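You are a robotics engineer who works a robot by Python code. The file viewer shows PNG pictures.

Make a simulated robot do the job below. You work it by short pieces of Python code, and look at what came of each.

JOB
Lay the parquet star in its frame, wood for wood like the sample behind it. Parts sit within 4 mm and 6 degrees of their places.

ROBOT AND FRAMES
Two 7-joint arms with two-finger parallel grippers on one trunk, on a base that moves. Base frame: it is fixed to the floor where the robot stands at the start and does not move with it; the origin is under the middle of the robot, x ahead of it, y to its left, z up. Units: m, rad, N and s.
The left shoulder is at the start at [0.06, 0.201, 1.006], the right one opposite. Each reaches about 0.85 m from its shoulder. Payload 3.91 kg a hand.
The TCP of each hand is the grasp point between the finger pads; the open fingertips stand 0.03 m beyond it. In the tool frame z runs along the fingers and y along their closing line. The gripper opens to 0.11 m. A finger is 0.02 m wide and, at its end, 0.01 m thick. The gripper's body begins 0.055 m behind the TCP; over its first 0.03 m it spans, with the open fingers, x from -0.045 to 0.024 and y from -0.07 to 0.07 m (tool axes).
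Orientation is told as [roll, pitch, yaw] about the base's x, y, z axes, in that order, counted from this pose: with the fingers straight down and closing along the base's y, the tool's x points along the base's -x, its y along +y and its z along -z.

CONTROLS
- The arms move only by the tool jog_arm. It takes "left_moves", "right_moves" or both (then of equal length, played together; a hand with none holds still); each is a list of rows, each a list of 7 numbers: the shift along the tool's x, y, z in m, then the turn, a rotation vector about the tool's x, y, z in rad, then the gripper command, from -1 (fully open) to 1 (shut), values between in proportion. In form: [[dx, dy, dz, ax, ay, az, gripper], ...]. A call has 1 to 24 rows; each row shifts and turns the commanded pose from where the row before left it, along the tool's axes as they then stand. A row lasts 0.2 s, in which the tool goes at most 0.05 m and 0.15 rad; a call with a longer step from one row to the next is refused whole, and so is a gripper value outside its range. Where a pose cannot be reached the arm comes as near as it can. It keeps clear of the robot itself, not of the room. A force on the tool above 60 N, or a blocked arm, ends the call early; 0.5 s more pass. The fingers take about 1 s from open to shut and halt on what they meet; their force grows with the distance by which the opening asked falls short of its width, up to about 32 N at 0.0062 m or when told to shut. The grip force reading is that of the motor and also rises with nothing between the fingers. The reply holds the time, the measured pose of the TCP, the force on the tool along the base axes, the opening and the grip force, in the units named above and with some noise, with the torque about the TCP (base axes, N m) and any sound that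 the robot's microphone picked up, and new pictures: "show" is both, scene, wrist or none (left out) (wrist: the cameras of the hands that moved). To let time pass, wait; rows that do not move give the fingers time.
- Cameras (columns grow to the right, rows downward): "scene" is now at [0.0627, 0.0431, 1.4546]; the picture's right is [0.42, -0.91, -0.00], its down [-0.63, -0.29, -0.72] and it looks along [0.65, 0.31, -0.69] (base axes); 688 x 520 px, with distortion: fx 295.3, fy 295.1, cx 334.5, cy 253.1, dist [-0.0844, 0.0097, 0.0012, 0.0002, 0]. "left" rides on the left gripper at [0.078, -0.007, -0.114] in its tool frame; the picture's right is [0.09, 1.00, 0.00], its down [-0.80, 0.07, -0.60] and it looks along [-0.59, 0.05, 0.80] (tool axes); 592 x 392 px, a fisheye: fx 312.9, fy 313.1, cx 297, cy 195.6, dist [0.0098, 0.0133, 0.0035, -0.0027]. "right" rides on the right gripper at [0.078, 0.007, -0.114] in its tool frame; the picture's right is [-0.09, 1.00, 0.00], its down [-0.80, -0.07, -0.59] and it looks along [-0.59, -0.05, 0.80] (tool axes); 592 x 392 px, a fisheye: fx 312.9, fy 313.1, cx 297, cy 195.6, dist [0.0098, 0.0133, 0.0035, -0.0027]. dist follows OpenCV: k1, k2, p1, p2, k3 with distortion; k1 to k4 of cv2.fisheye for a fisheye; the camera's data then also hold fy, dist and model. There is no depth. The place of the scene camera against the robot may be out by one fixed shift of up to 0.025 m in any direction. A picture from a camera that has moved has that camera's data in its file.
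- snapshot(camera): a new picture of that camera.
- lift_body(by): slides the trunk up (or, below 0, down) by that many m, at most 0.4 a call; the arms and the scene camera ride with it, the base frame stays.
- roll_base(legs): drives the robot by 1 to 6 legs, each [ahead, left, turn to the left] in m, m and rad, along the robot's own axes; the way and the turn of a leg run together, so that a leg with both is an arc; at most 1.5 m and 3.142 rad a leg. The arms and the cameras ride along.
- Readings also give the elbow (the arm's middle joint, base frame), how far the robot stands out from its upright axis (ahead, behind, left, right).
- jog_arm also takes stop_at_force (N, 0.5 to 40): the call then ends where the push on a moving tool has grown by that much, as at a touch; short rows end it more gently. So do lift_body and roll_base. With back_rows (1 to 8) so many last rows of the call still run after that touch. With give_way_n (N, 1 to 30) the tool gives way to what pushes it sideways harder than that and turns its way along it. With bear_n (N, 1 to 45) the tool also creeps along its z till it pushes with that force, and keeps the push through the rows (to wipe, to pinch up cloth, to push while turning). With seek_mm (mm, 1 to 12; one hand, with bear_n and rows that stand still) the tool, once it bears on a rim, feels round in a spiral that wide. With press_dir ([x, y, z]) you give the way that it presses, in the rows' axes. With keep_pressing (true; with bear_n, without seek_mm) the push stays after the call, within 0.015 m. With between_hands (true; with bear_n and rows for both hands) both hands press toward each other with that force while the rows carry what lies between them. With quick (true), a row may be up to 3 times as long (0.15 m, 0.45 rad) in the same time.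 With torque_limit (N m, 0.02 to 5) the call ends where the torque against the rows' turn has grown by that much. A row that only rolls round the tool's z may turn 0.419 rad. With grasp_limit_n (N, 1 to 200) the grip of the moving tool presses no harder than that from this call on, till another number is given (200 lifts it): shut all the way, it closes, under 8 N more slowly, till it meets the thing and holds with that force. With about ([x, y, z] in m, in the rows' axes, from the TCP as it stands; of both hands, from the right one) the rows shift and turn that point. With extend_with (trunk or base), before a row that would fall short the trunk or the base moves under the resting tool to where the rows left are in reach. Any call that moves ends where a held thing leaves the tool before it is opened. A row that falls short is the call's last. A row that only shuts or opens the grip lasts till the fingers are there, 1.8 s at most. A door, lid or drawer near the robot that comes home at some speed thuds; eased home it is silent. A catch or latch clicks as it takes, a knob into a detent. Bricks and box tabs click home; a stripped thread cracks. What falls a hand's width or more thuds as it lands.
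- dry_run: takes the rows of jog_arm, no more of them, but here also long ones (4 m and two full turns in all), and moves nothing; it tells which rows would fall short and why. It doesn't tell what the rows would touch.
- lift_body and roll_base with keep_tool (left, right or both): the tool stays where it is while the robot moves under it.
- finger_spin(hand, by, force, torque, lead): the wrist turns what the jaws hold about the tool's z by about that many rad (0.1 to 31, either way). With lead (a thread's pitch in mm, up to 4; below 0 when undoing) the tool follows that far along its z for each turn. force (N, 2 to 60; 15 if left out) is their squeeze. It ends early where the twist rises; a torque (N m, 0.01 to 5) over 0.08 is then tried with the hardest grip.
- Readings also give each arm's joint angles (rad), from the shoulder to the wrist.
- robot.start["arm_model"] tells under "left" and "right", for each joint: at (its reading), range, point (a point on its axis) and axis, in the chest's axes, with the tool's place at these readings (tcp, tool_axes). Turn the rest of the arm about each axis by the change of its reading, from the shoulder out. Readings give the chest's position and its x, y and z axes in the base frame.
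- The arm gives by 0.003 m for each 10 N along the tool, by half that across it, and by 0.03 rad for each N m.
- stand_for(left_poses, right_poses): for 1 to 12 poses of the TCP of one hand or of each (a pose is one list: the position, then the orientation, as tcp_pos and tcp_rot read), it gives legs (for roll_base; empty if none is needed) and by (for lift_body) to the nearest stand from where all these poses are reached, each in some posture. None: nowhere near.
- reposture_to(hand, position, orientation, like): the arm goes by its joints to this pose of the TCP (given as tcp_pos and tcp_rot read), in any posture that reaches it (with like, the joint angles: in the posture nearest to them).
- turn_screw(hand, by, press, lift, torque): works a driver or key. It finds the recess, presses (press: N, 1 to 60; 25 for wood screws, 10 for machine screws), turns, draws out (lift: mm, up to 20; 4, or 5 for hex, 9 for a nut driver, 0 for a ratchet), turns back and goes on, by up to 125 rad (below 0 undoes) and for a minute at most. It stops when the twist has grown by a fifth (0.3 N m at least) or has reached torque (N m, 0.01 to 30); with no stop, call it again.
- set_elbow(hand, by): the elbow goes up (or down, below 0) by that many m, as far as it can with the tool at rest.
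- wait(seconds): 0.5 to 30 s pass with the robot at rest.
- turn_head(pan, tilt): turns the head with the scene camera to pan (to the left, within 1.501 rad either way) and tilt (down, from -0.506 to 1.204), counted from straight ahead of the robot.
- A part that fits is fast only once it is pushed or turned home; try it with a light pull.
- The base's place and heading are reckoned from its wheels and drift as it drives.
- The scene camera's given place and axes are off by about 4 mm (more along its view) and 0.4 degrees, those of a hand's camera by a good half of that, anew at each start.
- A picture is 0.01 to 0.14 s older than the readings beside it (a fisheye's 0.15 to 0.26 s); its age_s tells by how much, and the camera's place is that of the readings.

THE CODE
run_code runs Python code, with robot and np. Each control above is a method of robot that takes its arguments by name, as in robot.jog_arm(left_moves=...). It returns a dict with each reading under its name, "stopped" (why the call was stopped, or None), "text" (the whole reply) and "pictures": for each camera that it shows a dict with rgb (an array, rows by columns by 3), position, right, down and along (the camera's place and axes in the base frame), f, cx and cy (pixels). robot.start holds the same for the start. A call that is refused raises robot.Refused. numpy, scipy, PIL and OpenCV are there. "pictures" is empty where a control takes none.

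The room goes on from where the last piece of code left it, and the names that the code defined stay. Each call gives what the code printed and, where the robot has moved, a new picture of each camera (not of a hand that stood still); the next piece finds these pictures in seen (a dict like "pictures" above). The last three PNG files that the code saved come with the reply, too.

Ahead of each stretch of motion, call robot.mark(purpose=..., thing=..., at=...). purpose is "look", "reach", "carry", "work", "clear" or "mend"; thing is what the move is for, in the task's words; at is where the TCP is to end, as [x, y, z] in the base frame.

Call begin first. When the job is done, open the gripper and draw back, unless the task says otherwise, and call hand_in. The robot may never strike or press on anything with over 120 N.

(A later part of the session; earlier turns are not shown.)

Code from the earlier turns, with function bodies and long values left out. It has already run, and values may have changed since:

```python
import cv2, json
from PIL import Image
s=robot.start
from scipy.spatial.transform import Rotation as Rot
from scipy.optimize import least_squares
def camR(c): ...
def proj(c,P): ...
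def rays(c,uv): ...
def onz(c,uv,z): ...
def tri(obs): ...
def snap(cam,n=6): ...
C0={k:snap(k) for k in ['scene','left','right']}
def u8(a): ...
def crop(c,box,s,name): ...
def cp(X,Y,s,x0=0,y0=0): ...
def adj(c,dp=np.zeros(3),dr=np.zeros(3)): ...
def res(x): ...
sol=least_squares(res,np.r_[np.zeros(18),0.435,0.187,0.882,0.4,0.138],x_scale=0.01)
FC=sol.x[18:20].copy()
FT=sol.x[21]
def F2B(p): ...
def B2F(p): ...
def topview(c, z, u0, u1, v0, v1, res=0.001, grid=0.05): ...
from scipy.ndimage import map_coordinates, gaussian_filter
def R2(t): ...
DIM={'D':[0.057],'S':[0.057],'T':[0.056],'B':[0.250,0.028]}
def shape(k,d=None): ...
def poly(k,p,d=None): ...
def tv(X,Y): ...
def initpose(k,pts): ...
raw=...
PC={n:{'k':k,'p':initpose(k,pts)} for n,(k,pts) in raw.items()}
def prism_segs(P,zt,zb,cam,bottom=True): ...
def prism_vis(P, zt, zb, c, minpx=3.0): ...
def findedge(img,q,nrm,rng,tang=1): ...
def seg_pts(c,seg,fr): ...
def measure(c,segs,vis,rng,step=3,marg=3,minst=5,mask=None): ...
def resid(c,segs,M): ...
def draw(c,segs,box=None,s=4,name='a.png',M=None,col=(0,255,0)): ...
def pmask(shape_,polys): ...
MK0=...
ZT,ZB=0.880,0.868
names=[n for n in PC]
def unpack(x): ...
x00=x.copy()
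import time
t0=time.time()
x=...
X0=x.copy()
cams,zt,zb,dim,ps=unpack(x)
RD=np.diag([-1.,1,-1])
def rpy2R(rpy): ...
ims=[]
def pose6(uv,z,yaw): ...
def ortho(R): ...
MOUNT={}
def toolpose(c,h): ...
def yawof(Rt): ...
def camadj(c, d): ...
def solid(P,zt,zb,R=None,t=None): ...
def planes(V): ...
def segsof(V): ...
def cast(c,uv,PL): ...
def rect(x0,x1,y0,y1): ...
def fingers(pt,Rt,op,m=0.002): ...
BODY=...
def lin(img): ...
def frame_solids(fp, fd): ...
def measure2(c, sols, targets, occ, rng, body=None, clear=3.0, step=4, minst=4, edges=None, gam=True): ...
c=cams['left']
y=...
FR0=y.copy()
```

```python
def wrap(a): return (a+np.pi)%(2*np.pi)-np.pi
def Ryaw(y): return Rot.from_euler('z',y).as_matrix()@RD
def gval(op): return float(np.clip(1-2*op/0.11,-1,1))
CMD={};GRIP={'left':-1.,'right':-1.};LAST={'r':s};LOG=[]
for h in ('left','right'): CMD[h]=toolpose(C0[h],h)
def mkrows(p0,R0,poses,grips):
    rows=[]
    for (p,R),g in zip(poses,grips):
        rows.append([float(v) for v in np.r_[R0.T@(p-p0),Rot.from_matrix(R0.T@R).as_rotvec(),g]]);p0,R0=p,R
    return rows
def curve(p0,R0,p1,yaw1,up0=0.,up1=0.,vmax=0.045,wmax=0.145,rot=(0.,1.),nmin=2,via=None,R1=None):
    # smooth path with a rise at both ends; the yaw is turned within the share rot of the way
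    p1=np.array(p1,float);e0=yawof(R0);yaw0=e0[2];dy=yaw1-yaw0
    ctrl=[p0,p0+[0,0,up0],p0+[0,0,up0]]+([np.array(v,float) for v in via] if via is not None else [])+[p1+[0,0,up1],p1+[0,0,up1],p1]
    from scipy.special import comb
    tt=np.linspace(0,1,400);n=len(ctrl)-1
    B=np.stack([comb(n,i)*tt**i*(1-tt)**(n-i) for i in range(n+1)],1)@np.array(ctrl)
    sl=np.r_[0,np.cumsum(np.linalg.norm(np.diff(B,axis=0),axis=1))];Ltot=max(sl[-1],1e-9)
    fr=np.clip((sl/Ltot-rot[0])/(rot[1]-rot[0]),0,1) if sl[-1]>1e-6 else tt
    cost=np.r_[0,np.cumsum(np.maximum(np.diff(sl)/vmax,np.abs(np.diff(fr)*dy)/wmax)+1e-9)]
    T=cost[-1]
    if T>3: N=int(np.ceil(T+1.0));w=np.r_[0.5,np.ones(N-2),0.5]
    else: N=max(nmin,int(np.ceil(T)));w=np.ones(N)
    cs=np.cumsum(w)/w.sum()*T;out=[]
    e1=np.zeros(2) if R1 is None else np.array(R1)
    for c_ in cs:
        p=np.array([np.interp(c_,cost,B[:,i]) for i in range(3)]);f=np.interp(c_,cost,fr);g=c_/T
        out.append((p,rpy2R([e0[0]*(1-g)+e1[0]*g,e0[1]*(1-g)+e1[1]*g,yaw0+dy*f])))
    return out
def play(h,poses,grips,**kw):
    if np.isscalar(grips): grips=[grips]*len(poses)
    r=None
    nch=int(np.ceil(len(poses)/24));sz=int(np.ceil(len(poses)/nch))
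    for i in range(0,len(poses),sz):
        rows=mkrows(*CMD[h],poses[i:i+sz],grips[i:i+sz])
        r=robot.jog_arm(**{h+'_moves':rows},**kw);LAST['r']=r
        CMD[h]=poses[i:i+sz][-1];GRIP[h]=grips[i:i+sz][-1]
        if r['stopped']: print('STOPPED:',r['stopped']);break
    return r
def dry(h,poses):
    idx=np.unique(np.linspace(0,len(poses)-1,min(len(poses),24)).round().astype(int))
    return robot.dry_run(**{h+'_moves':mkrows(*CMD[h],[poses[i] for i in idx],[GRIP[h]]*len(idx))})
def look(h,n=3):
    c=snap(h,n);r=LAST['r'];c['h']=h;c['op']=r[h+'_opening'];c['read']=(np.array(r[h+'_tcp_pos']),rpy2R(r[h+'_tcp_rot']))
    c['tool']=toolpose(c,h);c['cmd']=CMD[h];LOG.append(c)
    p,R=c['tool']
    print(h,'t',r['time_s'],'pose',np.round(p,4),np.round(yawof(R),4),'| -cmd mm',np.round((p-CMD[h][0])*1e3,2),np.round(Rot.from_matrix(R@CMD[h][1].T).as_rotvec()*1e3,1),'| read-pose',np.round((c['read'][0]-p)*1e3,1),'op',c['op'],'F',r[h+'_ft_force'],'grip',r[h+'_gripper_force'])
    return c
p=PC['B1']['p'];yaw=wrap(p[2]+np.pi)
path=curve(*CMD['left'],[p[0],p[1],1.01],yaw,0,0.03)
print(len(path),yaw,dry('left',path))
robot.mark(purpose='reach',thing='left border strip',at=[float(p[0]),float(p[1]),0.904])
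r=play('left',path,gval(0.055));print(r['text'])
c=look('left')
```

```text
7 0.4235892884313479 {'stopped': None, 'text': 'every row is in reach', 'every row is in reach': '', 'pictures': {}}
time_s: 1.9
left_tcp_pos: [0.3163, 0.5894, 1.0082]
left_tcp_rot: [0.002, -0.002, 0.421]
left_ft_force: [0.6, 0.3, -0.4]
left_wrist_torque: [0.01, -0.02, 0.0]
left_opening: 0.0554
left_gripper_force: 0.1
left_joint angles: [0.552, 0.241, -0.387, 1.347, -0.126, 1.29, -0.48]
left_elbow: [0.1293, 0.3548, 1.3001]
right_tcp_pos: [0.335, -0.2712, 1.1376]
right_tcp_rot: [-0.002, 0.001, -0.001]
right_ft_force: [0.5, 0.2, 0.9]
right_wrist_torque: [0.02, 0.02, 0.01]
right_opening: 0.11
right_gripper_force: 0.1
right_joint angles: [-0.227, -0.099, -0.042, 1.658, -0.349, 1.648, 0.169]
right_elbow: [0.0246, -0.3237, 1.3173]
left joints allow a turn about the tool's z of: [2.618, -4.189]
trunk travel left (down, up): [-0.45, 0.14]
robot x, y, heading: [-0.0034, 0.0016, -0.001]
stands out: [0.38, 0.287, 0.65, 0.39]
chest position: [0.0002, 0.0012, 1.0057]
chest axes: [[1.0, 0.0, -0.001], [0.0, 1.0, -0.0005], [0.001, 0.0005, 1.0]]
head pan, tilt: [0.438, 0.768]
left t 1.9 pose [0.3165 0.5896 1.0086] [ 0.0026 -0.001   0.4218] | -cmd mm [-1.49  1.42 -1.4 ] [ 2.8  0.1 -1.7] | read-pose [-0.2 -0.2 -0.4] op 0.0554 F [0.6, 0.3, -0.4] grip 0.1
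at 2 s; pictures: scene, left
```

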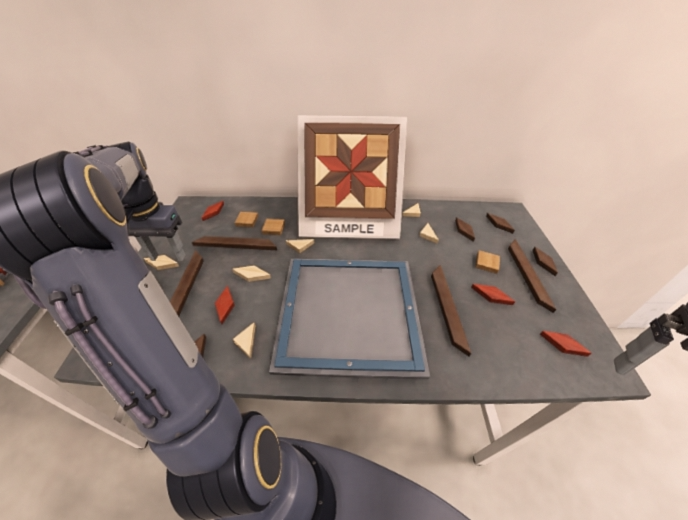

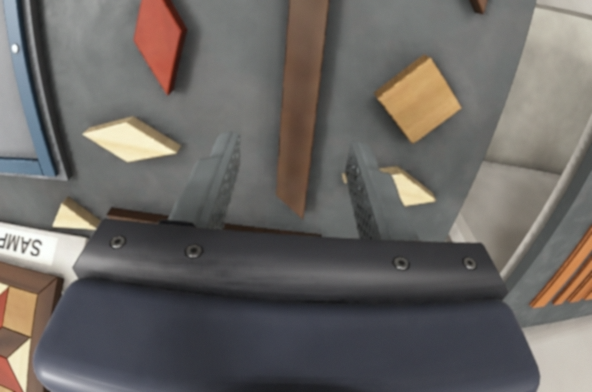

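```python
import scipy.sparse as sp, scipy.sparse.linalg as spl
PAR={};PRI={}
def addpar(k,v,sig): PAR[k]=np.array(v,float).copy();PRI[k]=(np.array(v,float).copy(),np.array(sig,float)*np.ones(len(v)))
for h in ('left','right'): addpar('cam_'+h,np.zeros(6),[.002]*3+[.004]*3)
Rs=camR(C0['scene'])
addpar('cam_scene0',np.r_[Rs@X0[0:3],Rs@X0[3:6]],[.008]*3+[.008]*3)
addpar('z',[0.865,0.015,0.875,0.882],[.005,.002,.005,.005])
addpar('dim',[0.0564,0.0568,0.0563,0.253,0.029],[.001,.001,.001,.003,.001])
addpar('fr',[0.1279,0.1471],[.003,.003]);addpar('frame',FR0[:3],[.01,.01,.03])
addpar('st0',np.zeros(6),1e-6)
STAND={'k':'st0'}
STATE={}
for n in names:
    addpar(n+'@t',PC[n]['p'],[.01,.01,.2]);STATE[n]=n+'@t'
def dimof(k):
    d=PAR['dim'];return {'D':[d[0]],'S':[d[1]],'T':[d[2]],'B':[d[3],d[4]]}[k]
def stand_T(key):
    d=PAR[key];R=Rot.from_rotvec(d[3:]).as_matrix();c0=np.r_[FC,0.88];return R,c0+d[:3]-R@c0
def world_T(v):
    # small correction of the hand's pose in this picture, then the base's drift
    d=PAR[v['id']];R=Rot.from_rotvec(d[3:]).as_matrix();c0=v['tool'][0] if 'tool' in v else v['position'];t=c0+d[:3]-R@c0
    R2_,t2=stand_T(v['st']);return R2_@R,R2_@t+t2
def vcam(v):
    c=camadj(v,PAR[v['camkey']]);R,t=world_T(v);c['position']=R@c['position']+t
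    for k in ('right','down','along'): c[k]=R@c[k]
    return c
def vtool(v):
    R,t=world_T(v);return R@v['tool'][0]+t,R@v['tool'][1]
def objV(v,key):
    z=PAR['z']
    if key.startswith('rim'): return frame_solids(PAR['frame'],[*PAR['fr'],z[3],z[2]])[int(key[3])]
    n,w=key.split('@');k=PC[n]['k'];p=PAR[key]
    if w[0]=='t': return solid(poly(k,p,dimof(k)),z[0]+z[1],z[0])
    if w[0]=='f': return solid(poly(k,p,dimof(k)),z[2]+z[1],z[2])
    pt,Rt=vtool(v);Rh=Rt@RD   # hand axes with z up; p: x,y,theta,z of the top, tilts
    return solid(shape(k,dimof(k)),0,-z[1],Rh@Rot.from_euler('zyx',[p[2],p[5],p[4]]).as_matrix(),pt+Rh@[p[0],p[1],p[3]])
def objdeps(v,key):
    if key.startswith('rim'): return ['frame','fr','z']
    return [key,'dim','z']+([v['id'],v['st']] if '@h' in key else [])
VIEWS=[]
def addview(c,h,mask=None,camkey=None,sig=None):
    v=c;v['id']='v%d'%len(VIEWS);v['h']=h;v['camkey']=camkey or 'cam_'+h;v['st']=STAND['k']
    v['objs']=['rim%d'%k for k in range(4)]+[k for n,k in STATE.items() if '@h' not in k or PC[n]['hand']==h]
    v['mask']=mask if mask is not None else BODY.get(h);v['lin']=lin(v['rgb']);v['M']={};v['skip']=set();v['on']=True
    addpar(v['id'],np.zeros(6),sig or [.00015]*3+[.0005]*3);VIEWS.append(v);return v
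def remeasure(v,rng,maxd=0.5,only=None):
    c=vcam(v);keys=[];sols=[]
    for k in v['objs']:
        V=objV(v,k);d=V-c['position'];dn=np.linalg.norm(d,axis=1)
        if (d@c['along']/dn).max()<0.3 or (v['h']!='scene' and np.linalg.norm(d.mean(0))>maxd+0.1): continue
        keys.append(k);sols.append(V)
    occ=fingers(*vtool(v),v['op']) if v['h']!='scene' else []
    tg=[i for i,k in enumerate(keys) if k not in v['skip'] and (only is None or k in only) and (v['h']=='scene' or np.linalg.norm(sols[i].mean(0)-c['position'])<maxd)]
    M=measure2(c,sols,tg,occ,rng,v['mask'],clear={'scene':2.,'left':3.,'right':2.5}[v['h']],step=3 if v['h']=='scene' else 4,edges={i:[1,3,7] for i,k in enumerate(keys) if k.startswith('rim')})
    if only is None: v['M']={}
    else:
        for k in only: v['M'].pop(k,None)
    for i,m in M.items():
        nv=len(sols[i]);n=nv//2;Wt=[];sg=[]
        for e,fr,q,nr,st in m:
            w=np.zeros((len(fr),nv));w[:,e]=1-fr;w[:,(e//n)*n+(e%n+1)%n]=fr;Wt.append(w)
            sg.append(np.full(len(fr),0.35*(1.5 if e>=n else 1)*np.sqrt(max(1,len(fr)/4)))*np.sqrt(1+(8/st)**2))
        v['M'][keys[i]]=dict(W=np.concatenate(Wt),q=np.concatenate([a[2] for a in m]),n=np.concatenate([a[3] for a in m]),sig=np.concatenate(sg),e=np.concatenate([np.full(len(a[1]),a[0]) for a in m]))
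def fd(fun,key,base,diff):
    out=[];x=PAR[key]
    for j in range(len(x)):
        x[j]+=1e-6;out.append(diff(fun(),base)/1e-6);x[j]-=1e-6
    return np.array(out)
COV={}
def solve(views=None,free=None,it=3,cau=0.6):
    views=[v for v in (views or VIEWS) if v['on']]
    keys=[k for k in PAR if free is None or k in free];off={};N=0
    for k in keys: off[k]=N;N+=len(PAR[k])
    for _ in range(it):
        H=np.zeros((N,N));g=np.zeros(N)
        for k in keys:
            m,sg=PRI[k];i=np.arange(off[k],off[k]+len(m));H[i,i]+=1/sg**2;g[i]+=(PAR[k]-m)/sg**2
        for fn,deps in LINKS:
            r0=fn();dk=[k for k in deps if k in off]
            if not dk: continue
            J=np.concatenate([fd(fn,k,r0,lambda a,b:a-b) for k in dk]).T;i=np.concatenate([np.arange(off[k],off[k]+len(PAR[k])) for k in dk])
            H[np.ix_(i,i)]+=J.T@J;g[i]+=J.T@r0
        for v in views:
            c=vcam(v);dc={}
            for k in (v['camkey'],v['id'],v['st']):
                if k in off: dc[k]=fd(lambda:vcam(v),k,c,lambda a,b:np.r_[a['position']-b['position'],Rot.from_matrix(camR(a).T@camR(b)).as_rotvec()])
            for key,m in v['M'].items():
                V=objV(v,key);X=m['W']@V;q0=proj(c,X);r=((q0-m['q'])*m['n']).sum(1);m['r']=r
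                G=np.stack([((proj(c,X+1e-6*e)-q0)*m['n']).sum(1)/1e-6 for e in np.eye(3)],1)
                Gc=-np.c_[G,np.cross(X-c['position'],G)];Js={k:Gc@d.T for k,d in dc.items()}
                for k in objdeps(v,key):
                    if k not in off: continue
                    dV=fd(lambda:objV(v,key),k,V,lambda a,b:a-b)
                    Js[k]=Js.get(k,0)+np.einsum('nv,pvc,nc->np',m['W'],dV,G,optimize=True)
                if not Js: continue
                J=np.concatenate(list(Js.values()),1);i=np.concatenate([np.arange(off[k],off[k]+len(PAR[k])) for k in Js])
                w=1/m['sig']**2/(1+(r/cau)**2)
                H[np.ix_(i,i)]+=J.T@(J*w[:,None]);g[i]+=J.T@(w*r)
        Hi=np.linalg.inv(H);dx=-Hi@g
        for k in keys: PAR[k]+=dx[off[k]:off[k]+len(PAR[k])]
    sd=np.sqrt(np.diag(Hi))
    for k in keys: COV[k]=sd[off[k]:off[k]+len(PAR[k])]
LINKS=[]
def show(v,name='a.png',box=None,s=3,extra=[]):
    c=vcam(v);segs=[]
    for k in v['M']:
        V=objV(v,k);segs+=segsof(V)[:len(V)//2]
    return draw(c,segs+extra,box or ((0,0,592,260) if v['h']!='scene' else None),s,name,[(0,0,m['q']) for m in v['M'].values()])
def rep(*ks):
    for k in ks: print(k,np.round(PAR[k]*1e3,2),'+-',np.round(COV.get(k,np.zeros(1))*1e3,2))
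def rres(v): print(v['id'],{k:(len(m['r']),round(float(np.median(np.abs(m['r']))),2)) for k,m in v['M'].items() if 'r' in m})
for h in ('left','right'):
    C0[h]['tool']=toolpose(C0[h],h);C0[h]['op']=0.11;addview(C0[h],h)
addview(C0['scene'],'scene',MK0['scene'],'cam_scene0')
vs=addview(snap('scene',4),'scene',pmask((520,688),[[(0,130),(150,135),(188,210),(188,250),(160,270),(215,370),(290,430),(290,520),(0,520)]]),'cam_scene0',[.0005]*3+[.001]*3)
v=addview(c if 'tool' in c else LOG[-1],'left')
t0=time.time()
for rng in (4,3,2,1.5):
    for w in VIEWS: remeasure(w,rng,0.65)
    solve(cau=rng/2.5)
print(time.time()-t0)
rep('cam_left','cam_right','z','dim','fr','frame','B1@t')
for w in VIEWS: rres(w)
show(v,'a.png');show(vs,'b.png',(80,190,610,390));
```

```text
14.388484477996826
cam_left [-2.27 -1.94 -0.84  4.01  1.92 -1.47] +- [0.97 1.26 1.18 1.69 1.27 1.48]
cam_right [-0.25  0.04 -1.5  -1.58  1.76 -0.92] +- [1.48 1.46 1.4  2.72 2.65 1.68]
z [861.75  16.5  873.31 882.41] +- [1.45 0.15 1.48 1.42]
dim [ 55.6   56.37  56.48 254.76  28.81] +- [0.18 0.23 0.46 0.76 0.18]
fr [128.12 147.21] +- [0.28 0.29]
frame [433.73 186.6  406.28] +- [1.17 1.04 2.07]
B1@t [  316.53   589.07 -2714.13] +- [1.15 1.04 2.65]
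v0 {'rim0': (61, 0.53), 'rim1': (46, 0.27), 'rim2': (37, 0.69), 'rim3': (82, 0.16), 'xD1@t': (23, 0.24), 'xD2@t': (41, 0.32), 'S1@t': (29, 0.15), 'B1@t': (106, 0.31), 'R1@t': (28, 0.22), 'T1@t': (16, 0.1), 'B2@t': (58, 0.1), 'T2@t': (17, 0.34), 'B3@t': (60, 0.28), 'S3@t': (4, 0.19), 'R2@t': (4, 0.07)}
v1 {'rim2': (39, 0.16), 'rim3': (46, 0.2), 'B3@t': (8, 0.21), 'R3@t': (8, 0.09), 'R4@t': (37, 0.18)}
v2 {'rim0': (95, 0.25), 'rim1': (34, 0.84), 'rim2': (40, 0.29), 'rim3': (34, 0.19), 'xD1@t': (14, 0.28), 'xD2@t': (21, 0.22), 'S1@t': (22, 0.21), 'B1@t': (73, 0.15), 'R1@t': (22, 0.14), 'W1@t': (20, 0.17), 'xT@t': (25, 0.08), 'T1@t': (20, 0.13), 'B2@t': (52, 0.09), 'T2@t': (16, 0.22), 'T3@t': (11, 0.11), 'T4@t': (14, 0.1), 'W2@t': (16, 0.11), 'W3@t': (14, 0.08), 'W4@t': (19, 0.15), 'S4@t': (17, 0.08), 'B3@t': (82, 0.23), 'B4@t': (66, 0.18), 'R3@t': (27, 0.14), 'R4@t': (33, 0.15), 'S2@t': (5, 0.04), 'S3@t': (2, 0.05)}
v3 {'rim0': (95, 0.28), 'rim1': (34, 0.78), 'rim2': (40, 0.29), 'rim3': (34, 0.18), 'xD1@t': (4, 0.43), 'xD2@t': (21, 0.25), 'B1@t': (50, 0.15), 'R1@t': (22, 0.14), 'xT@t': (8, 0.14), 'T1@t': (20, 0.19), 'B2@t': (72, 0.09), 'T2@t': (15, 0.18), 'T3@t': (11, 0.09), 'T4@t': (14, 0.1), 'W2@t': (16, 0.13), 'W3@t': (14, 0.08), 'W4@t': (19, 0.16), 'S4@t': (17, 0.13), 'B3@t': (82, 0.24), 'B4@t': (66, 0.18), 'R3@t': (27, 0.11), 'R4@t': (33, 0.13), 'S2@t': (13, 0.07), 'S3@t': (14, 0.08), 'R2@t': (15, 0.12)}
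v4 {'rim0': (18, 0.25), 'rim1': (3, 1.46), 'xD1@t': (8, 0.67), 'xD2@t': (44, 0.53), 'S1@t': (27, 0.63), 'B1@t': (98, 0.14), 'R1@t': (34, 0.77), 'B2@t': (14, 0.98), 'T2@t': (15, 0.77)}
at 2 s; pictures: a.png, b.png
```

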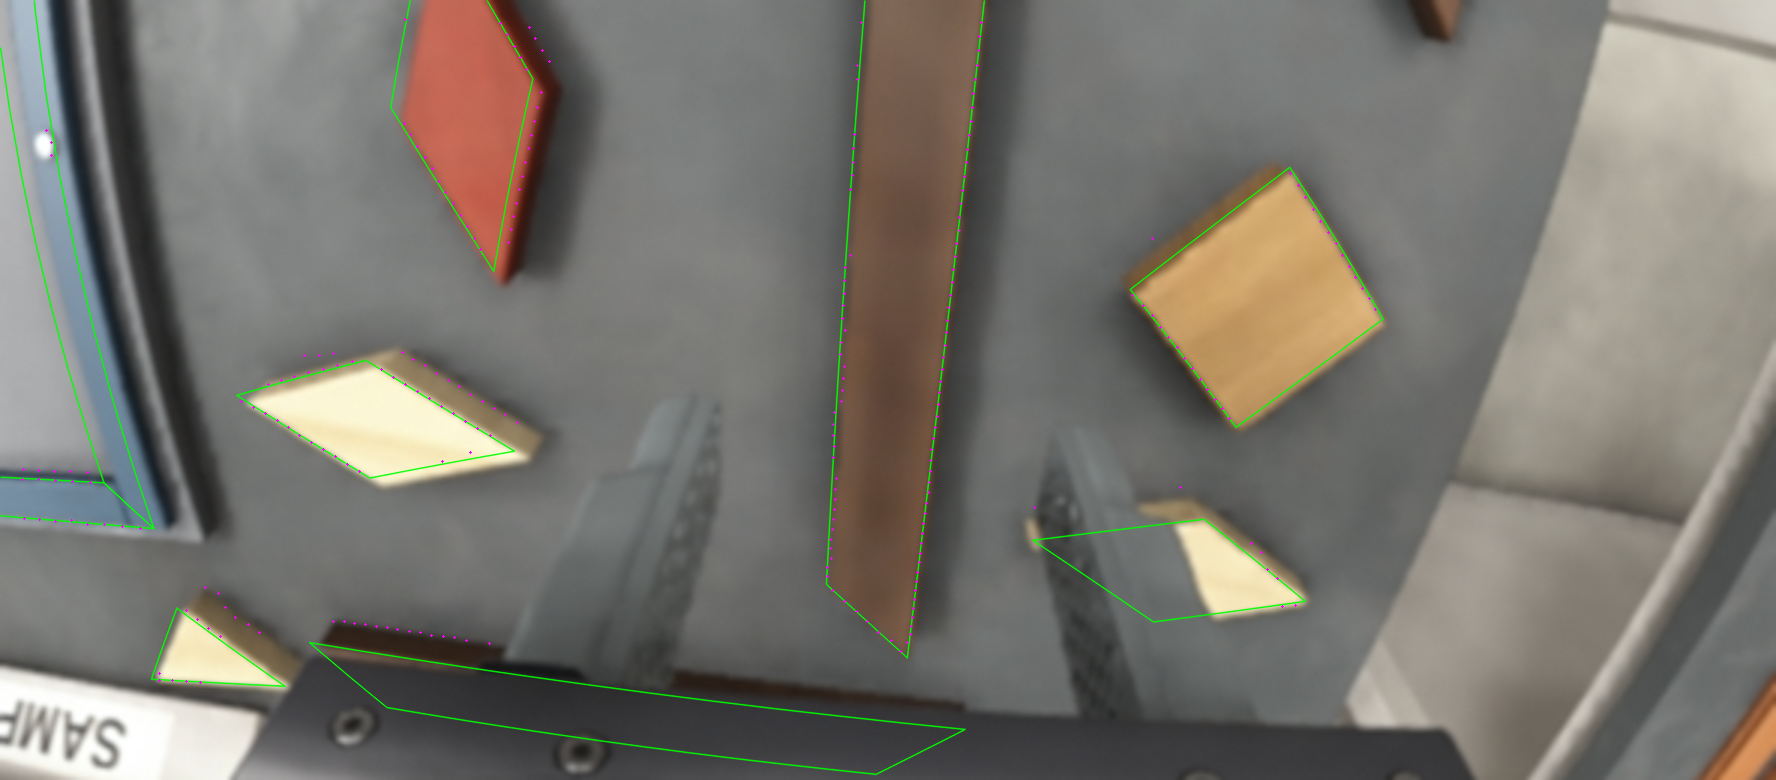

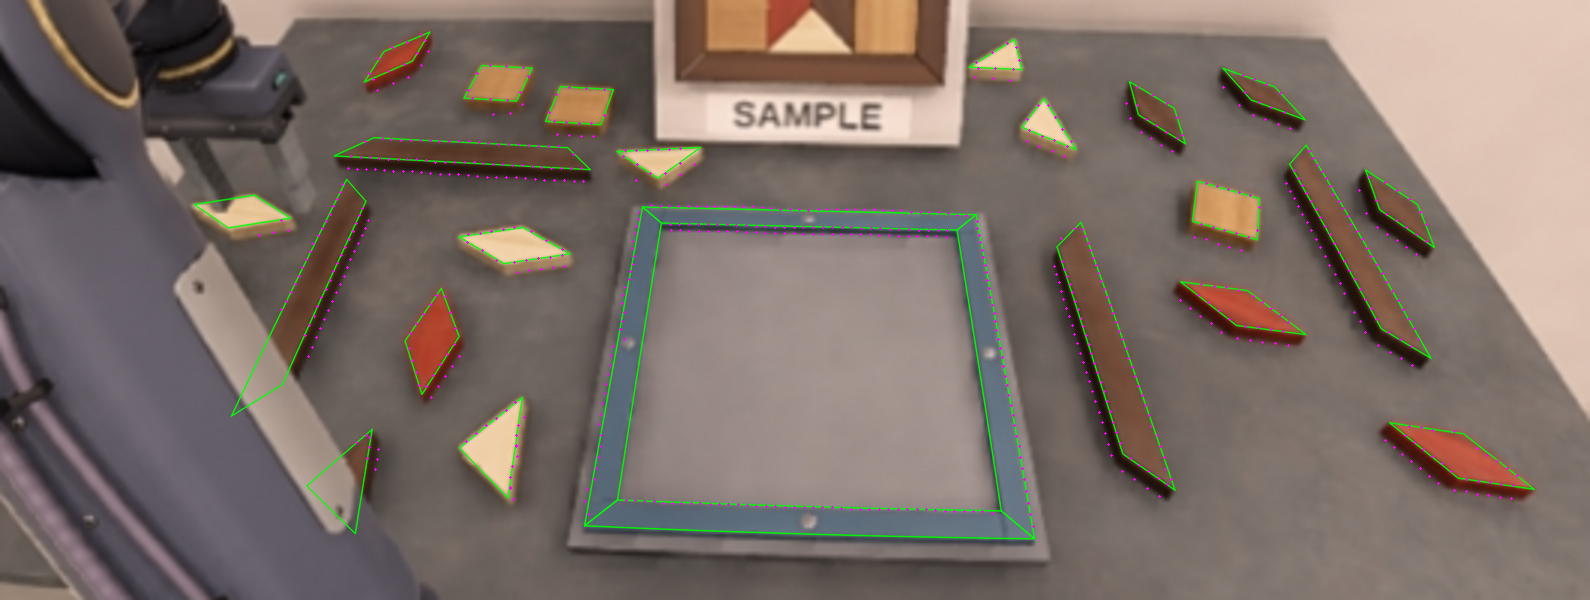

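```python
def gradimg(v,sg):
    g=gaussian_filter(v['rgb'],(sg,sg,0));return np.gradient(g,axis=1),np.gradient(g,axis=0)
def score(v,keys,G,c=None):
    c=c or vcam(v);Q=[];Nn=[]
    for k in keys:
        V=objV(v,k);n=len(V)//2
        for i,sg in enumerate(segsof(V)[:n]):
            if k.startswith('rim') and i not in (1,3): continue
            q,nr=seg_pts(c,sg,np.linspace(0.1,0.9,8));Q.append(q);Nn.append(nr)
    q=np.concatenate(Q);nr=np.concatenate(Nn);H,W=v['mask'].shape
    ok=(q[:,0]>1)&(q[:,0]<W-2)&(q[:,1]>1)&(q[:,1]<H-2);q=q[ok];nr=nr[ok];i,j=q[:,1].round().astype(int),q[:,0].round().astype(int)
    g=np.linalg.norm(G[0][i,j]*nr[:,:1]+G[1][i,j]*nr[:,1:],axis=1)
    return (np.sqrt(g)*~v['mask'][i,j]).sum()
G=gradimg(v,1.0);ks=['xD1@t','xD2@t','S1@t','B1@t','R1@t','T2@t','rim0','rim1'];best=[]
for dx in np.arange(-4,4.1,1):
  for dy in np.arange(-4,4.1,1):
    for dz in np.arange(-2,10.1,1.5):
        PAR[v['id']][:]=np.r_[dx,dy,dz,0,0,0]/1e3;best.append((score(v,ks,G),dx,dy,dz))
best.sort(reverse=True);print(best[:5])
PAR[v['id']][:]=np.r_[best[0][1:],0,0,0]/1e3
pri=PRI[v['id']];PRI[v['id']]=(np.zeros(6),np.array([.01]*3+[.02]*3))
for rng in (3,2,1.5):
    remeasure(v,rng,0.65);solve(cau=rng/2.5)
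rep('cam_left','z','dim',v['id']);rres(v)
PRI[v['id']]=pri
solve(it=5,cau=1.5);solve()
rep('cam_left','cam_right','cam_scene0','z','dim','fr','frame',v['id'],'v0','v1');rres(v);rres(VIEWS[0])
show(v,'a.png');
```

```text
[(np.float64(865.4693431349613), np.float64(-2.0), np.float64(-3.0), np.float64(2.5)), (np.float64(847.5042269152998), np.float64(-2.0), np.float64(-2.0), np.float64(2.5)), (np.float64(837.819963786978), np.float64(-1.0), np.float64(-3.0), np.float64(2.5)), (np.float64(837.7381847812653), np.float64(-3.0), np.float64(-3.0), np.float64(4.0)), (np.float64(837.606983215082), np.float64(-1.0), np.float64(-2.0), np.float64(1.0))]
cam_left [-0.83 -0.07  0.24  6.4  -0.7  -0.34] +- [1.41 1.38 1.36 1.84 1.64 1.91]
z [862.19  16.53 873.94 882.3 ] +- [1.61 0.15 1.63 1.58]
dim [ 55.58  56.18  56.11 253.31  28.33] +- [0.2  0.24 0.43 0.95 0.19]
v4 [-1.   -2.82  2.82 -4.61  4.85 -2.41] +- [0.9  1.01 0.45 2.03 1.87 1.07]
v4 {'rim0': (20, 0.28), 'rim1': (77, 0.18), 'xD1@t': (5, 0.15), 'xD2@t': (59, 0.3), 'S1@t': (66, 0.12), 'B1@t': (108, 0.49), 'R1@t': (59, 0.28), 'W1@t': (2, 0.31), 'B2@t': (9, 0.13), 'T2@t': (16, 0.14)}
cam_left [ 3.38 -0.41 -1.55  7.91 -2.45  0.32] +- [0.93 1.23 1.17 1.54 1.22 1.45]
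cam_right [-2.91 -1.17 -2.42 -1.17 -0.32 -0.59] +- [1.47 1.45 1.4  2.68 2.65 1.65]
cam_scene0 [-6.91  8.62  4.29 -9.85 -0.08  2.8 ] +- [1.35 1.46 1.2  1.45 1.53 1.35]
z [858.23  16.74 869.81 878.08] +- [1.42 0.15 1.46 1.4 ]
dim [ 56.19  56.77  56.57 256.07  28.59] +- [0.16 0.19 0.42 0.76 0.19]
fr [129.69 149.17] +- [0.25 0.26]
frame [434.27 188.46 408.08] +- [1.15 1.03 1.98]
v4 [-0.04 -0.05  0.21 -0.2   0.17 -0.34] +- [0.15 0.15 0.14 0.47 0.47 0.45]
v0 [ 0.04  0.04 -0.2   0.06 -0.12  0.3 ] +- [0.15 0.15 0.14 0.46 0.48 0.44]
v1 [-0.01 -0.02  0.01  0.01 -0.03  0.02] +- [0.15 0.15 0.15 0.5  0.5  0.5 ]
v4 {'rim0': (20, 0.26), 'rim1': (77, 0.1), 'xD1@t': (5, 0.14), 'xD2@t': (59, 0.34), 'S1@t': (66, 0.16), 'B1@t': (108, 0.41), 'R1@t': (59, 0.27), 'W1@t': (2, 0.32), 'B2@t': (9, 0.27), 'T2@t': (16, 0.18)}
v0 {'rim0': (61, 0.25), 'rim1': (46, 0.19), 'rim2': (37, 0.57), 'rim3': (82, 0.29), 'xD1@t': (23, 0.25), 'xD2@t': (41, 0.24), 'S1@t': (29, 0.17), 'B1@t': (106, 0.22), 'R1@t': (28, 0.17), 'T1@t': (16, 0.1), 'B2@t': (58, 0.13), 'T2@t': (17, 0.66), 'B3@t': (60, 0.28), 'S3@t': (4, 0.19), 'R2@t': (4, 0.08)}
at 2 s; pictures: a.png
```

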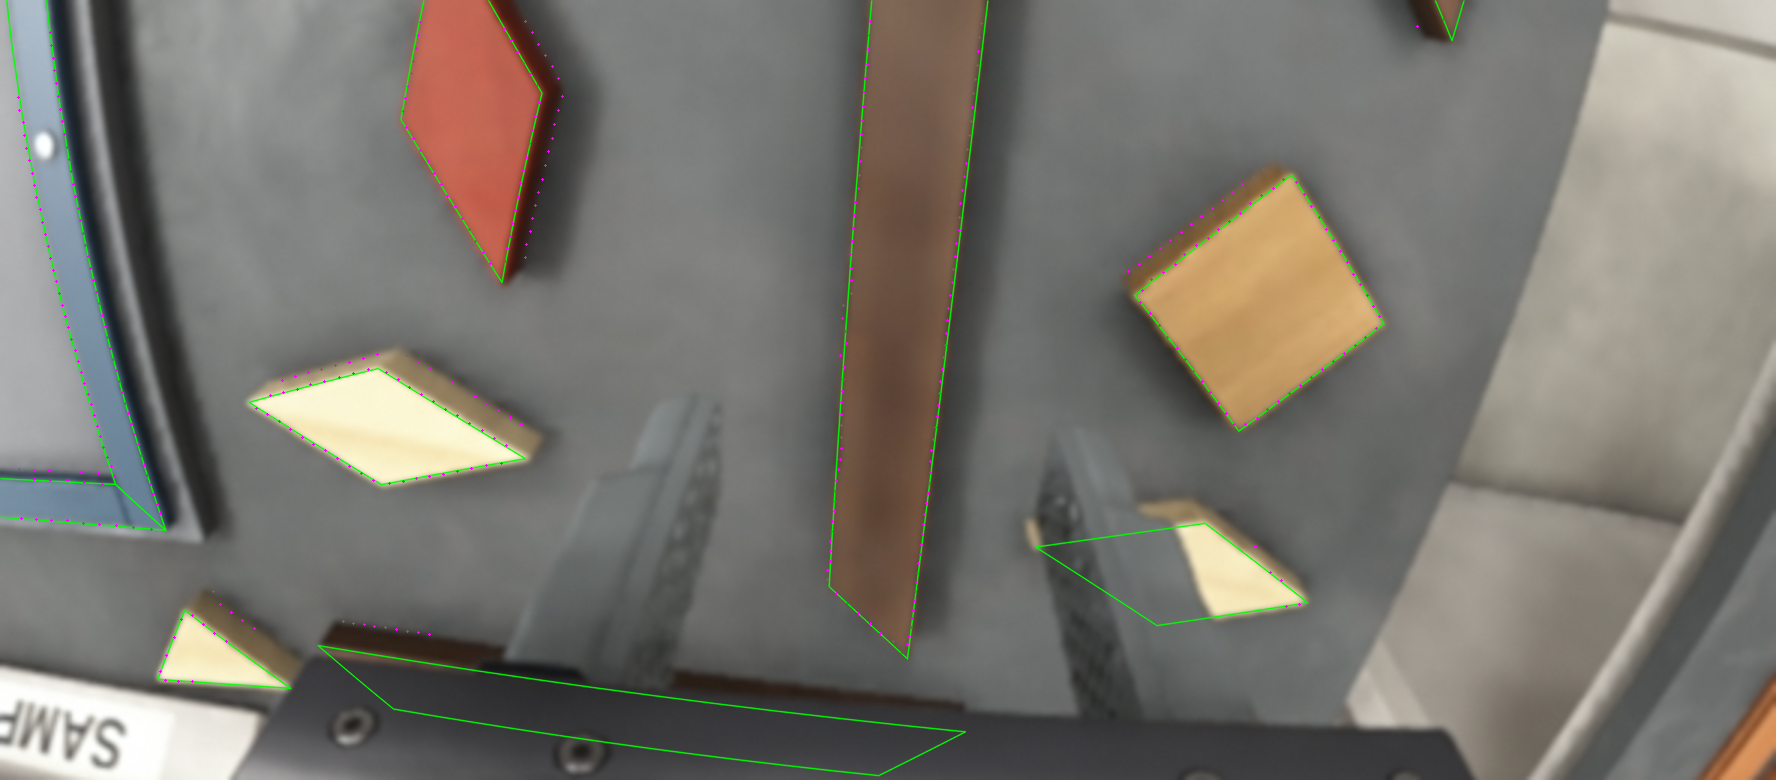

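```python
def sync(h,c): CMD[h]=c['tool']
sync('left',v)
p=PAR['B1@t'];yaw=wrap(p[2]+np.pi)
path=curve(*CMD['left'],[p[0],p[1],0.900],yaw,0,0.03,vmax=0.03)
r=play('left',path,GRIP['left'])
c=look('left');v=addview(c,'left')
def coarse(v,ks,R=3,Z=(0,),keep=False):
    G=gradimg(v,1.2);best=[];p0=PAR[v['id']].copy()
    for dx in np.arange(-R,R+.1,1):
      for dy in np.arange(-R,R+.1,1):
        for dz in Z:
            PAR[v['id']][:]=p0+np.r_[dx,dy,dz,0,0,0]/1e3;best.append((score(v,ks,G),dx,dy,dz))
    best.sort(reverse=True);PAR[v['id']][:]=p0+np.r_[best[0][1:],0,0,0]/1e3
    return np.round(best[0],1)
print(coarse(v,['B1@t','R1@t','S1@t'],3,np.arange(-4,4.1,1)))
pri=PRI[v['id']];PRI[v['id']]=(np.zeros(6),np.array([.01]*3+[.02]*3))
for rng in (3,2):
    remeasure(v,rng);solve([v],[v['id']],cau=rng/2.5)
rep(v['id']);PRI[v['id']]=pri
solve(it=4,cau=1.5)
for w in VIEWS: remeasure(w,1.5,0.65)
solve()
rep('cam_left','cam_right','z','dim','fr','frame',v['id'],'v4','v0');rres(v)
show(v,'a.png');
```

```text
left t 3.9 pose [0.317  0.5939 0.901 ] [ 1.600e-03 -4.000e-04  4.222e-01] | -cmd mm [ 0.56 -1.45  1.04] [1.6 0.3 3.3] | read-pose [ 1.  -0.9 -0.6] op 0.0554 F [-0.4, 0.2, -0.4] grip 0.1
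[316.4   1.    2.   -4. ]
v5 [ 0.76  1.85 -3.56 -1.37  0.69  0.66] +- [0.07 0.09 0.07 1.08 0.77 0.55]
cam_left [ 3.55 -4.03 -2.58  9.56 -4.08 -0.78] +- [0.9  1.06 1.14 1.09 1.14 1.4 ]
cam_right [ 0.27 -3.13 -3.76  1.63  4.6  -1.75] +- [1.41 1.43 1.38 2.69 2.59 1.64]
z [861.67  16.46 873.11 881.17] +- [1.37 0.12 1.41 1.36]
dim [ 55.66  55.93  55.93 252.48  28.  ] +- [0.12 0.14 0.39 0.66 0.13]
fr [128.22 147.6 ] +- [0.2 0.2]
frame [428.4  189.95 410.25] +- [0.96 1.01 1.96]
v5 [ 0.09  0.32 -0.54  0.52  0.19 -0.1 ] +- [0.13 0.12 0.13 0.46 0.44 0.43]
v4 [-0.14 -0.53  0.62 -1.2   0.11 -0.31] +- [0.12 0.12 0.13 0.45 0.45 0.41]
v0 [ 0.11  0.2  -0.08  0.41 -0.44  0.37] +- [0.15 0.15 0.14 0.44 0.47 0.42]
v5 {'xD2@t': (58, 0.57), 'S1@t': (99, 0.16), 'B1@t': (95, 0.42), 'R1@t': (101, 0.31), 'W1@t': (13, 0.34), 'T2@t': (27, 0.14)}
at 4 s; pictures: scene, left, a.png
```

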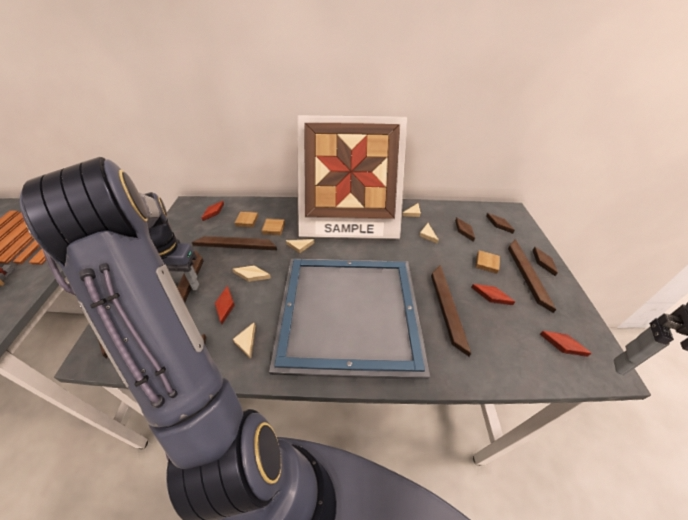

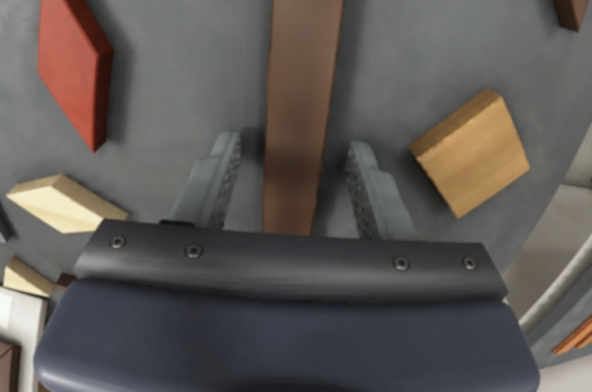

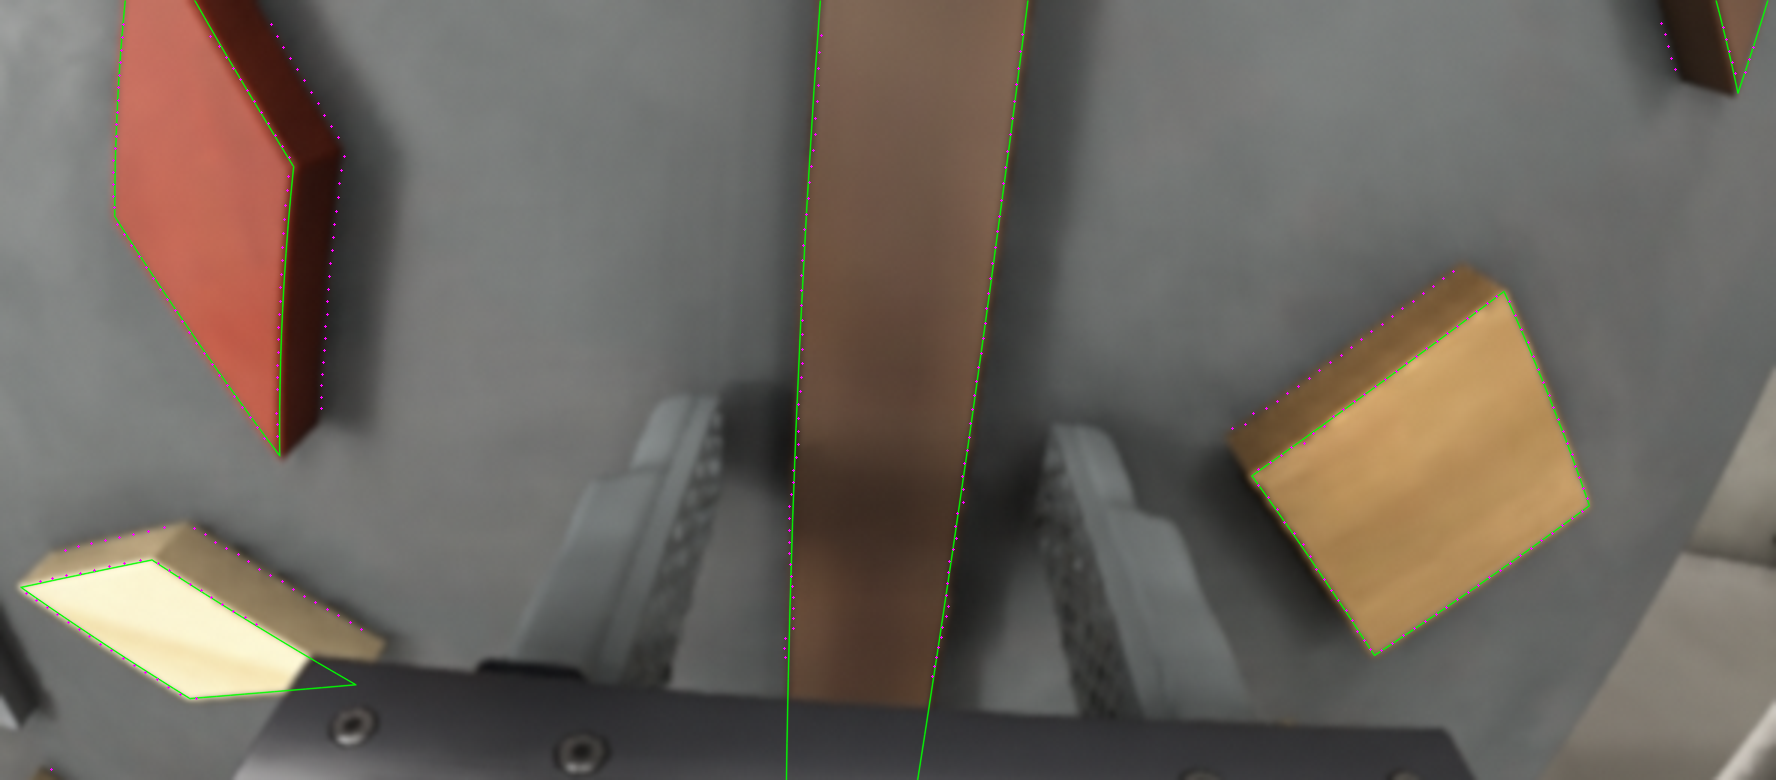

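```python
for i in range(3):
    for h in ('right','left','scene'):
        cc=robot.snapshot(camera=h)['pictures'][h];print(h,cc['position'],cc['along'],cc['right'],cc['age_s'])
    time.sleep(0.3)
print(C0['right']['position'],C0['right']['along'],C0['right']['right'])
print(r['text'])
for w in VIEWS:
    if w['h']!='scene': PRI[w['id']]=(np.zeros(6),np.array([.0015]*3+[.003]*3))
for i in range(2):
    solve()
    for w in VIEWS: remeasure(w,1.5,0.65)
solve()
rep('cam_left','cam_right','z','dim','fr','frame','v5','v4','v0','v1')
for w in VIEWS: rres(w)
```

```text
right [ 0.2581 -0.2641  1.2519] [ 0.5911 -0.0529 -0.8048] [ 0.0874  0.9962 -0.0012] 0.213
left [0.2488 0.5554 1.015 ] [ 0.5186  0.2905 -0.8042] [-0.487   0.8734  0.0016] 0.217
scene [0.063  0.0438 1.4545] [ 0.651   0.3055 -0.6949] [ 4.249e-01 -9.052e-01  1.000e-04] 0.015
right [ 0.2581 -0.2641  1.2519] [ 0.5911 -0.0529 -0.8048] [ 0.0874  0.9962 -0.0012] 0.213
left [0.2488 0.5554 1.015 ] [ 0.5186  0.2905 -0.8042] [-0.487   0.8734  0.0016] 0.217
scene [0.063  0.0438 1.4545] [ 0.651   0.3055 -0.6949] [ 4.249e-01 -9.052e-01  1.000e-04] 0.015
right [ 0.2581 -0.2641  1.2519] [ 0.5911 -0.0529 -0.8048] [ 0.0874  0.9962 -0.0012] 0.213
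left [0.2488 0.5554 1.015 ] [ 0.5186  0.2905 -0.8042] [-0.487   0.8734  0.0016] 0.217
scene [0.063  0.0438 1.4545] [ 0.651   0.3055 -0.6949] [ 4.249e-01 -9.052e-01  1.000e-04] 0.015
[ 0.256  -0.2634  1.2516] [ 0.5904 -0.0524 -0.8054] [ 0.087   0.9962 -0.001 ]
time_s: 3.9
left_tcp_pos: [0.318, 0.593, 0.9004]
left_tcp_rot: [0.002, -0.002, 0.421]
left_ft_force: [-0.4, 0.2, -0.4]
left_wrist_torque: [0.01, 0.0, 0.03]
left_opening: 0.0554
left_gripper_force: 0.1
left_joint angles: [0.634, 0.387, -0.387, 1.485, -0.063, 1.002, -0.527]
left_elbow: [0.1637, 0.3808, 1.2741]
right_tcp_pos: [0.335, -0.2712, 1.1376]
right_tcp_rot: [-0.002, 0.001, -0.001]
right_ft_force: [-0.7, 0.9, 0.4]
right_wrist_torque: [0.0, -0.01, -0.01]
right_opening: 0.11
right_gripper_force: 0.1
right_joint angles: [-0.227, -0.099, -0.042, 1.658, -0.349, 1.648, 0.169]
right_elbow: [0.0246, -0.3237, 1.3173]
left joints allow a turn about the tool's z of: [2.618, -4.189]
trunk travel left (down, up): [-0.45, 0.14]
robot x, y, heading: [-0.0034, 0.0016, -0.001]
stands out: [0.38, 0.287, 0.655, 0.39]
chest position: [0.0002, 0.0013, 1.0057]
chest axes: [[1.0, 0.0, -0.001], [0.0, 1.0, -0.0006], [0.001, 0.0006, 1.0]]
head pan, tilt: [0.438, 0.768]
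cam_left [-0.5  -0.29 -0.8   8.78 -1.86  0.02] +- [1.43 1.45 1.44 1.98 2.05 2.24]
cam_right [ 0.01 -0.25 -0.7  -0.64  1.14  0.1 ] +- [1.7  1.64 1.6  3.06 3.03 2.74]
z [861.4   16.58 873.07 881.34] +- [1.6  0.13 1.62 1.58]
dim [ 55.75  56.25  56.3  253.27  28.14] +- [0.18 0.21 0.41 0.88 0.15]
fr [128.12 147.23] +- [0.37 0.41]
frame [433.91 187.45 409.03] +- [1.34 1.32 2.51]
v5 [-0.15 -0.03 -1.04 -1.18  1.28  0.24] +- [0.89 0.9  0.88 1.9  1.78 1.72]
v4 [-0.54 -1.54  1.88 -2.21  2.94 -1.47] +- [0.89 0.91 0.85 1.92 1.87 1.7 ]
v0 [ 0.9   0.84 -0.57  0.24 -0.47  0.69] +- [0.97 0.98 0.89 1.74 1.96 1.7 ]
v1 [-0.34  0.04  0.23  0.51 -0.49  0.33] +- [1.35 1.38 1.34 2.62 2.68 2.56]
v0 {'rim0': (34, 0.15), 'rim1': (46, 0.41), 'rim2': (36, 0.48), 'rim3': (80, 0.23), 'xD1@t': (23, 0.23), 'xD2@t': (42, 0.24), 'S1@t': (29, 0.13), 'B1@t': (106, 0.27), 'R1@t': (28, 0.24), 'T1@t': (15, 0.1), 'B2@t': (58, 0.14), 'T2@t': (15, 0.55), 'B3@t': (62, 0.21), 'S3@t': (4, 0.2), 'R2@t': (4, 0.07)}
v1 {'rim2': (39, 0.14), 'rim3': (36, 0.22), 'B3@t': (9, 0.1), 'R3@t': (8, 0.1), 'R4@t': (38, 0.23)}
v2 {'rim0': (95, 0.25), 'rim1': (34, 0.55), 'rim2': (40, 0.22), 'rim3': (34, 0.1), 'xD1@t': (16, 0.26), 'xD2@t': (21, 0.2), 'S1@t': (22, 0.12), 'B1@t': (73, 0.15), 'R1@t': (22, 0.1), 'W1@t': (21, 0.15), 'xT@t': (25, 0.09), 'T1@t': (20, 0.12), 'B2@t': (51, 0.11), 'T2@t': (16, 0.19), 'T3@t': (11, 0.12), 'T4@t': (14, 0.1), 'W2@t': (17, 0.11), 'W3@t': (15, 0.08), 'W4@t': (19, 0.12), 'S4@t': (17, 0.08), 'B3@t': (81, 0.2), 'B4@t': (66, 0.15), 'R3@t': (27, 0.13), 'R4@t': (34, 0.14), 'S2@t': (5, 0.02), 'S3@t': (2, 0.08)}
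v3 {'rim0': (95, 0.25), 'rim1': (33, 0.57), 'rim2': (40, 0.22), 'rim3': (34, 0.1), 'xD1@t': (4, 0.39), 'xD2@t': (21, 0.23), 'B1@t': (49, 0.14), 'R1@t': (22, 0.11), 'xT@t': (8, 0.15), 'T1@t': (21, 0.17), 'B2@t': (71, 0.1), 'T2@t': (15, 0.14), 'T3@t': (11, 0.09), 'T4@t': (14, 0.1), 'W2@t': (17, 0.09), 'W3@t': (15, 0.09), 'W4@t': (19, 0.18), 'S4@t': (17, 0.11), 'B3@t': (81, 0.19), 'B4@t': (66, 0.13), 'R3@t': (27, 0.11), 'R4@t': (34, 0.12), 'S2@t': (13, 0.08), 'S3@t': (14, 0.08), 'R2@t': (15, 0.09)}
v4 {'rim0': (20, 0.23), 'rim1': (77, 0.15), 'xD1@t': (8, 0.18), 'xD2@t': (59, 0.27), 'S1@t': (66, 0.13), 'B1@t': (108, 0.36), 'R1@t': (59, 0.29), 'W1@t': (2, 0.4), 'B2@t': (9, 0.17), 'T2@t': (16, 0.14)}
v5 {'xD2@t': (58, 0.48), 'S1@t': (99, 0.16), 'B1@t': (94, 0.37), 'R1@t': (101, 0.41), 'W1@t': (13, 0.25), 'T2@t': (27, 0.22)}
at 4 s; pictures: none, as the robot has not moved
```

```python
a=cv2.cvtColor(u8(C0['right']['rgb']),cv2.COLOR_RGB2GRAY).astype(np.float32);b=cv2.cvtColor(u8(snap('right',3)['rgb']),cv2.COLOR_RGB2GRAY).astype(np.float32)
for box in ((260,180,340,220),(480,40,590,130)):
    x0,y0,x1,y1=box;print(cv2.findTransformECC(a[y0:y1,x0:x1],b[y0:y1,x0:x1],np.eye(2,3,dtype=np.float32),cv2.MOTION_TRANSLATION)[1][:,2])
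# running commanded pose, never reset to a noisy reading
p4=VIEWS[4];CMD['left']=(CMD['left'][0]+(p4['cmd'][0]-p4['tool'][0]),CMD['left'][1]@p4['tool'][1].T@p4['cmd'][1])
VIEWS[5]['cmd']=CMD['left'];VIEWS[0]['cmd']=VIEWS[0]['tool']
r=play('left',[CMD['left']],1.0,grasp_limit_n=15);print(r['text'][:330])
c=look('left');crop(c,(220,90,370,240),8,'a.png')
```

```text
[-0.1602928  -0.04648323]
[-0.03218673 -0.08893569]
time_s: 5.8
left_tcp_pos: [0.3184, 0.5933, 0.9001]
left_tcp_rot: [0.001, 0.0, 0.421]
left_ft_force: [0.1, 0.3, -0.1]
left_mean force: [-0.14, 0.17, 0.01]
left_wrist_torque: [0.0, -0.01, 0.0]
left_opening: 0.0288
left_gripper_force: 12.6
left_joint angles: [0.635, 0.389, -0.386, 1.482, -0.059, 1.005, -0.529]
left_elbow: [0.1637, 
left t 5.8 pose [0.3173 0.5951 0.9001] [ 0.000e+00 -1.000e-04  4.209e-01] | -cmd mm [-0.64  1.12 -1.29] [2.9 0.  0.3] | read-pose [ 1.1 -1.8 -0. ] op 0.0288 F [0.1, 0.3, -0.1] grip 12.6
at 6 s; pictures: scene, left, a.png
```

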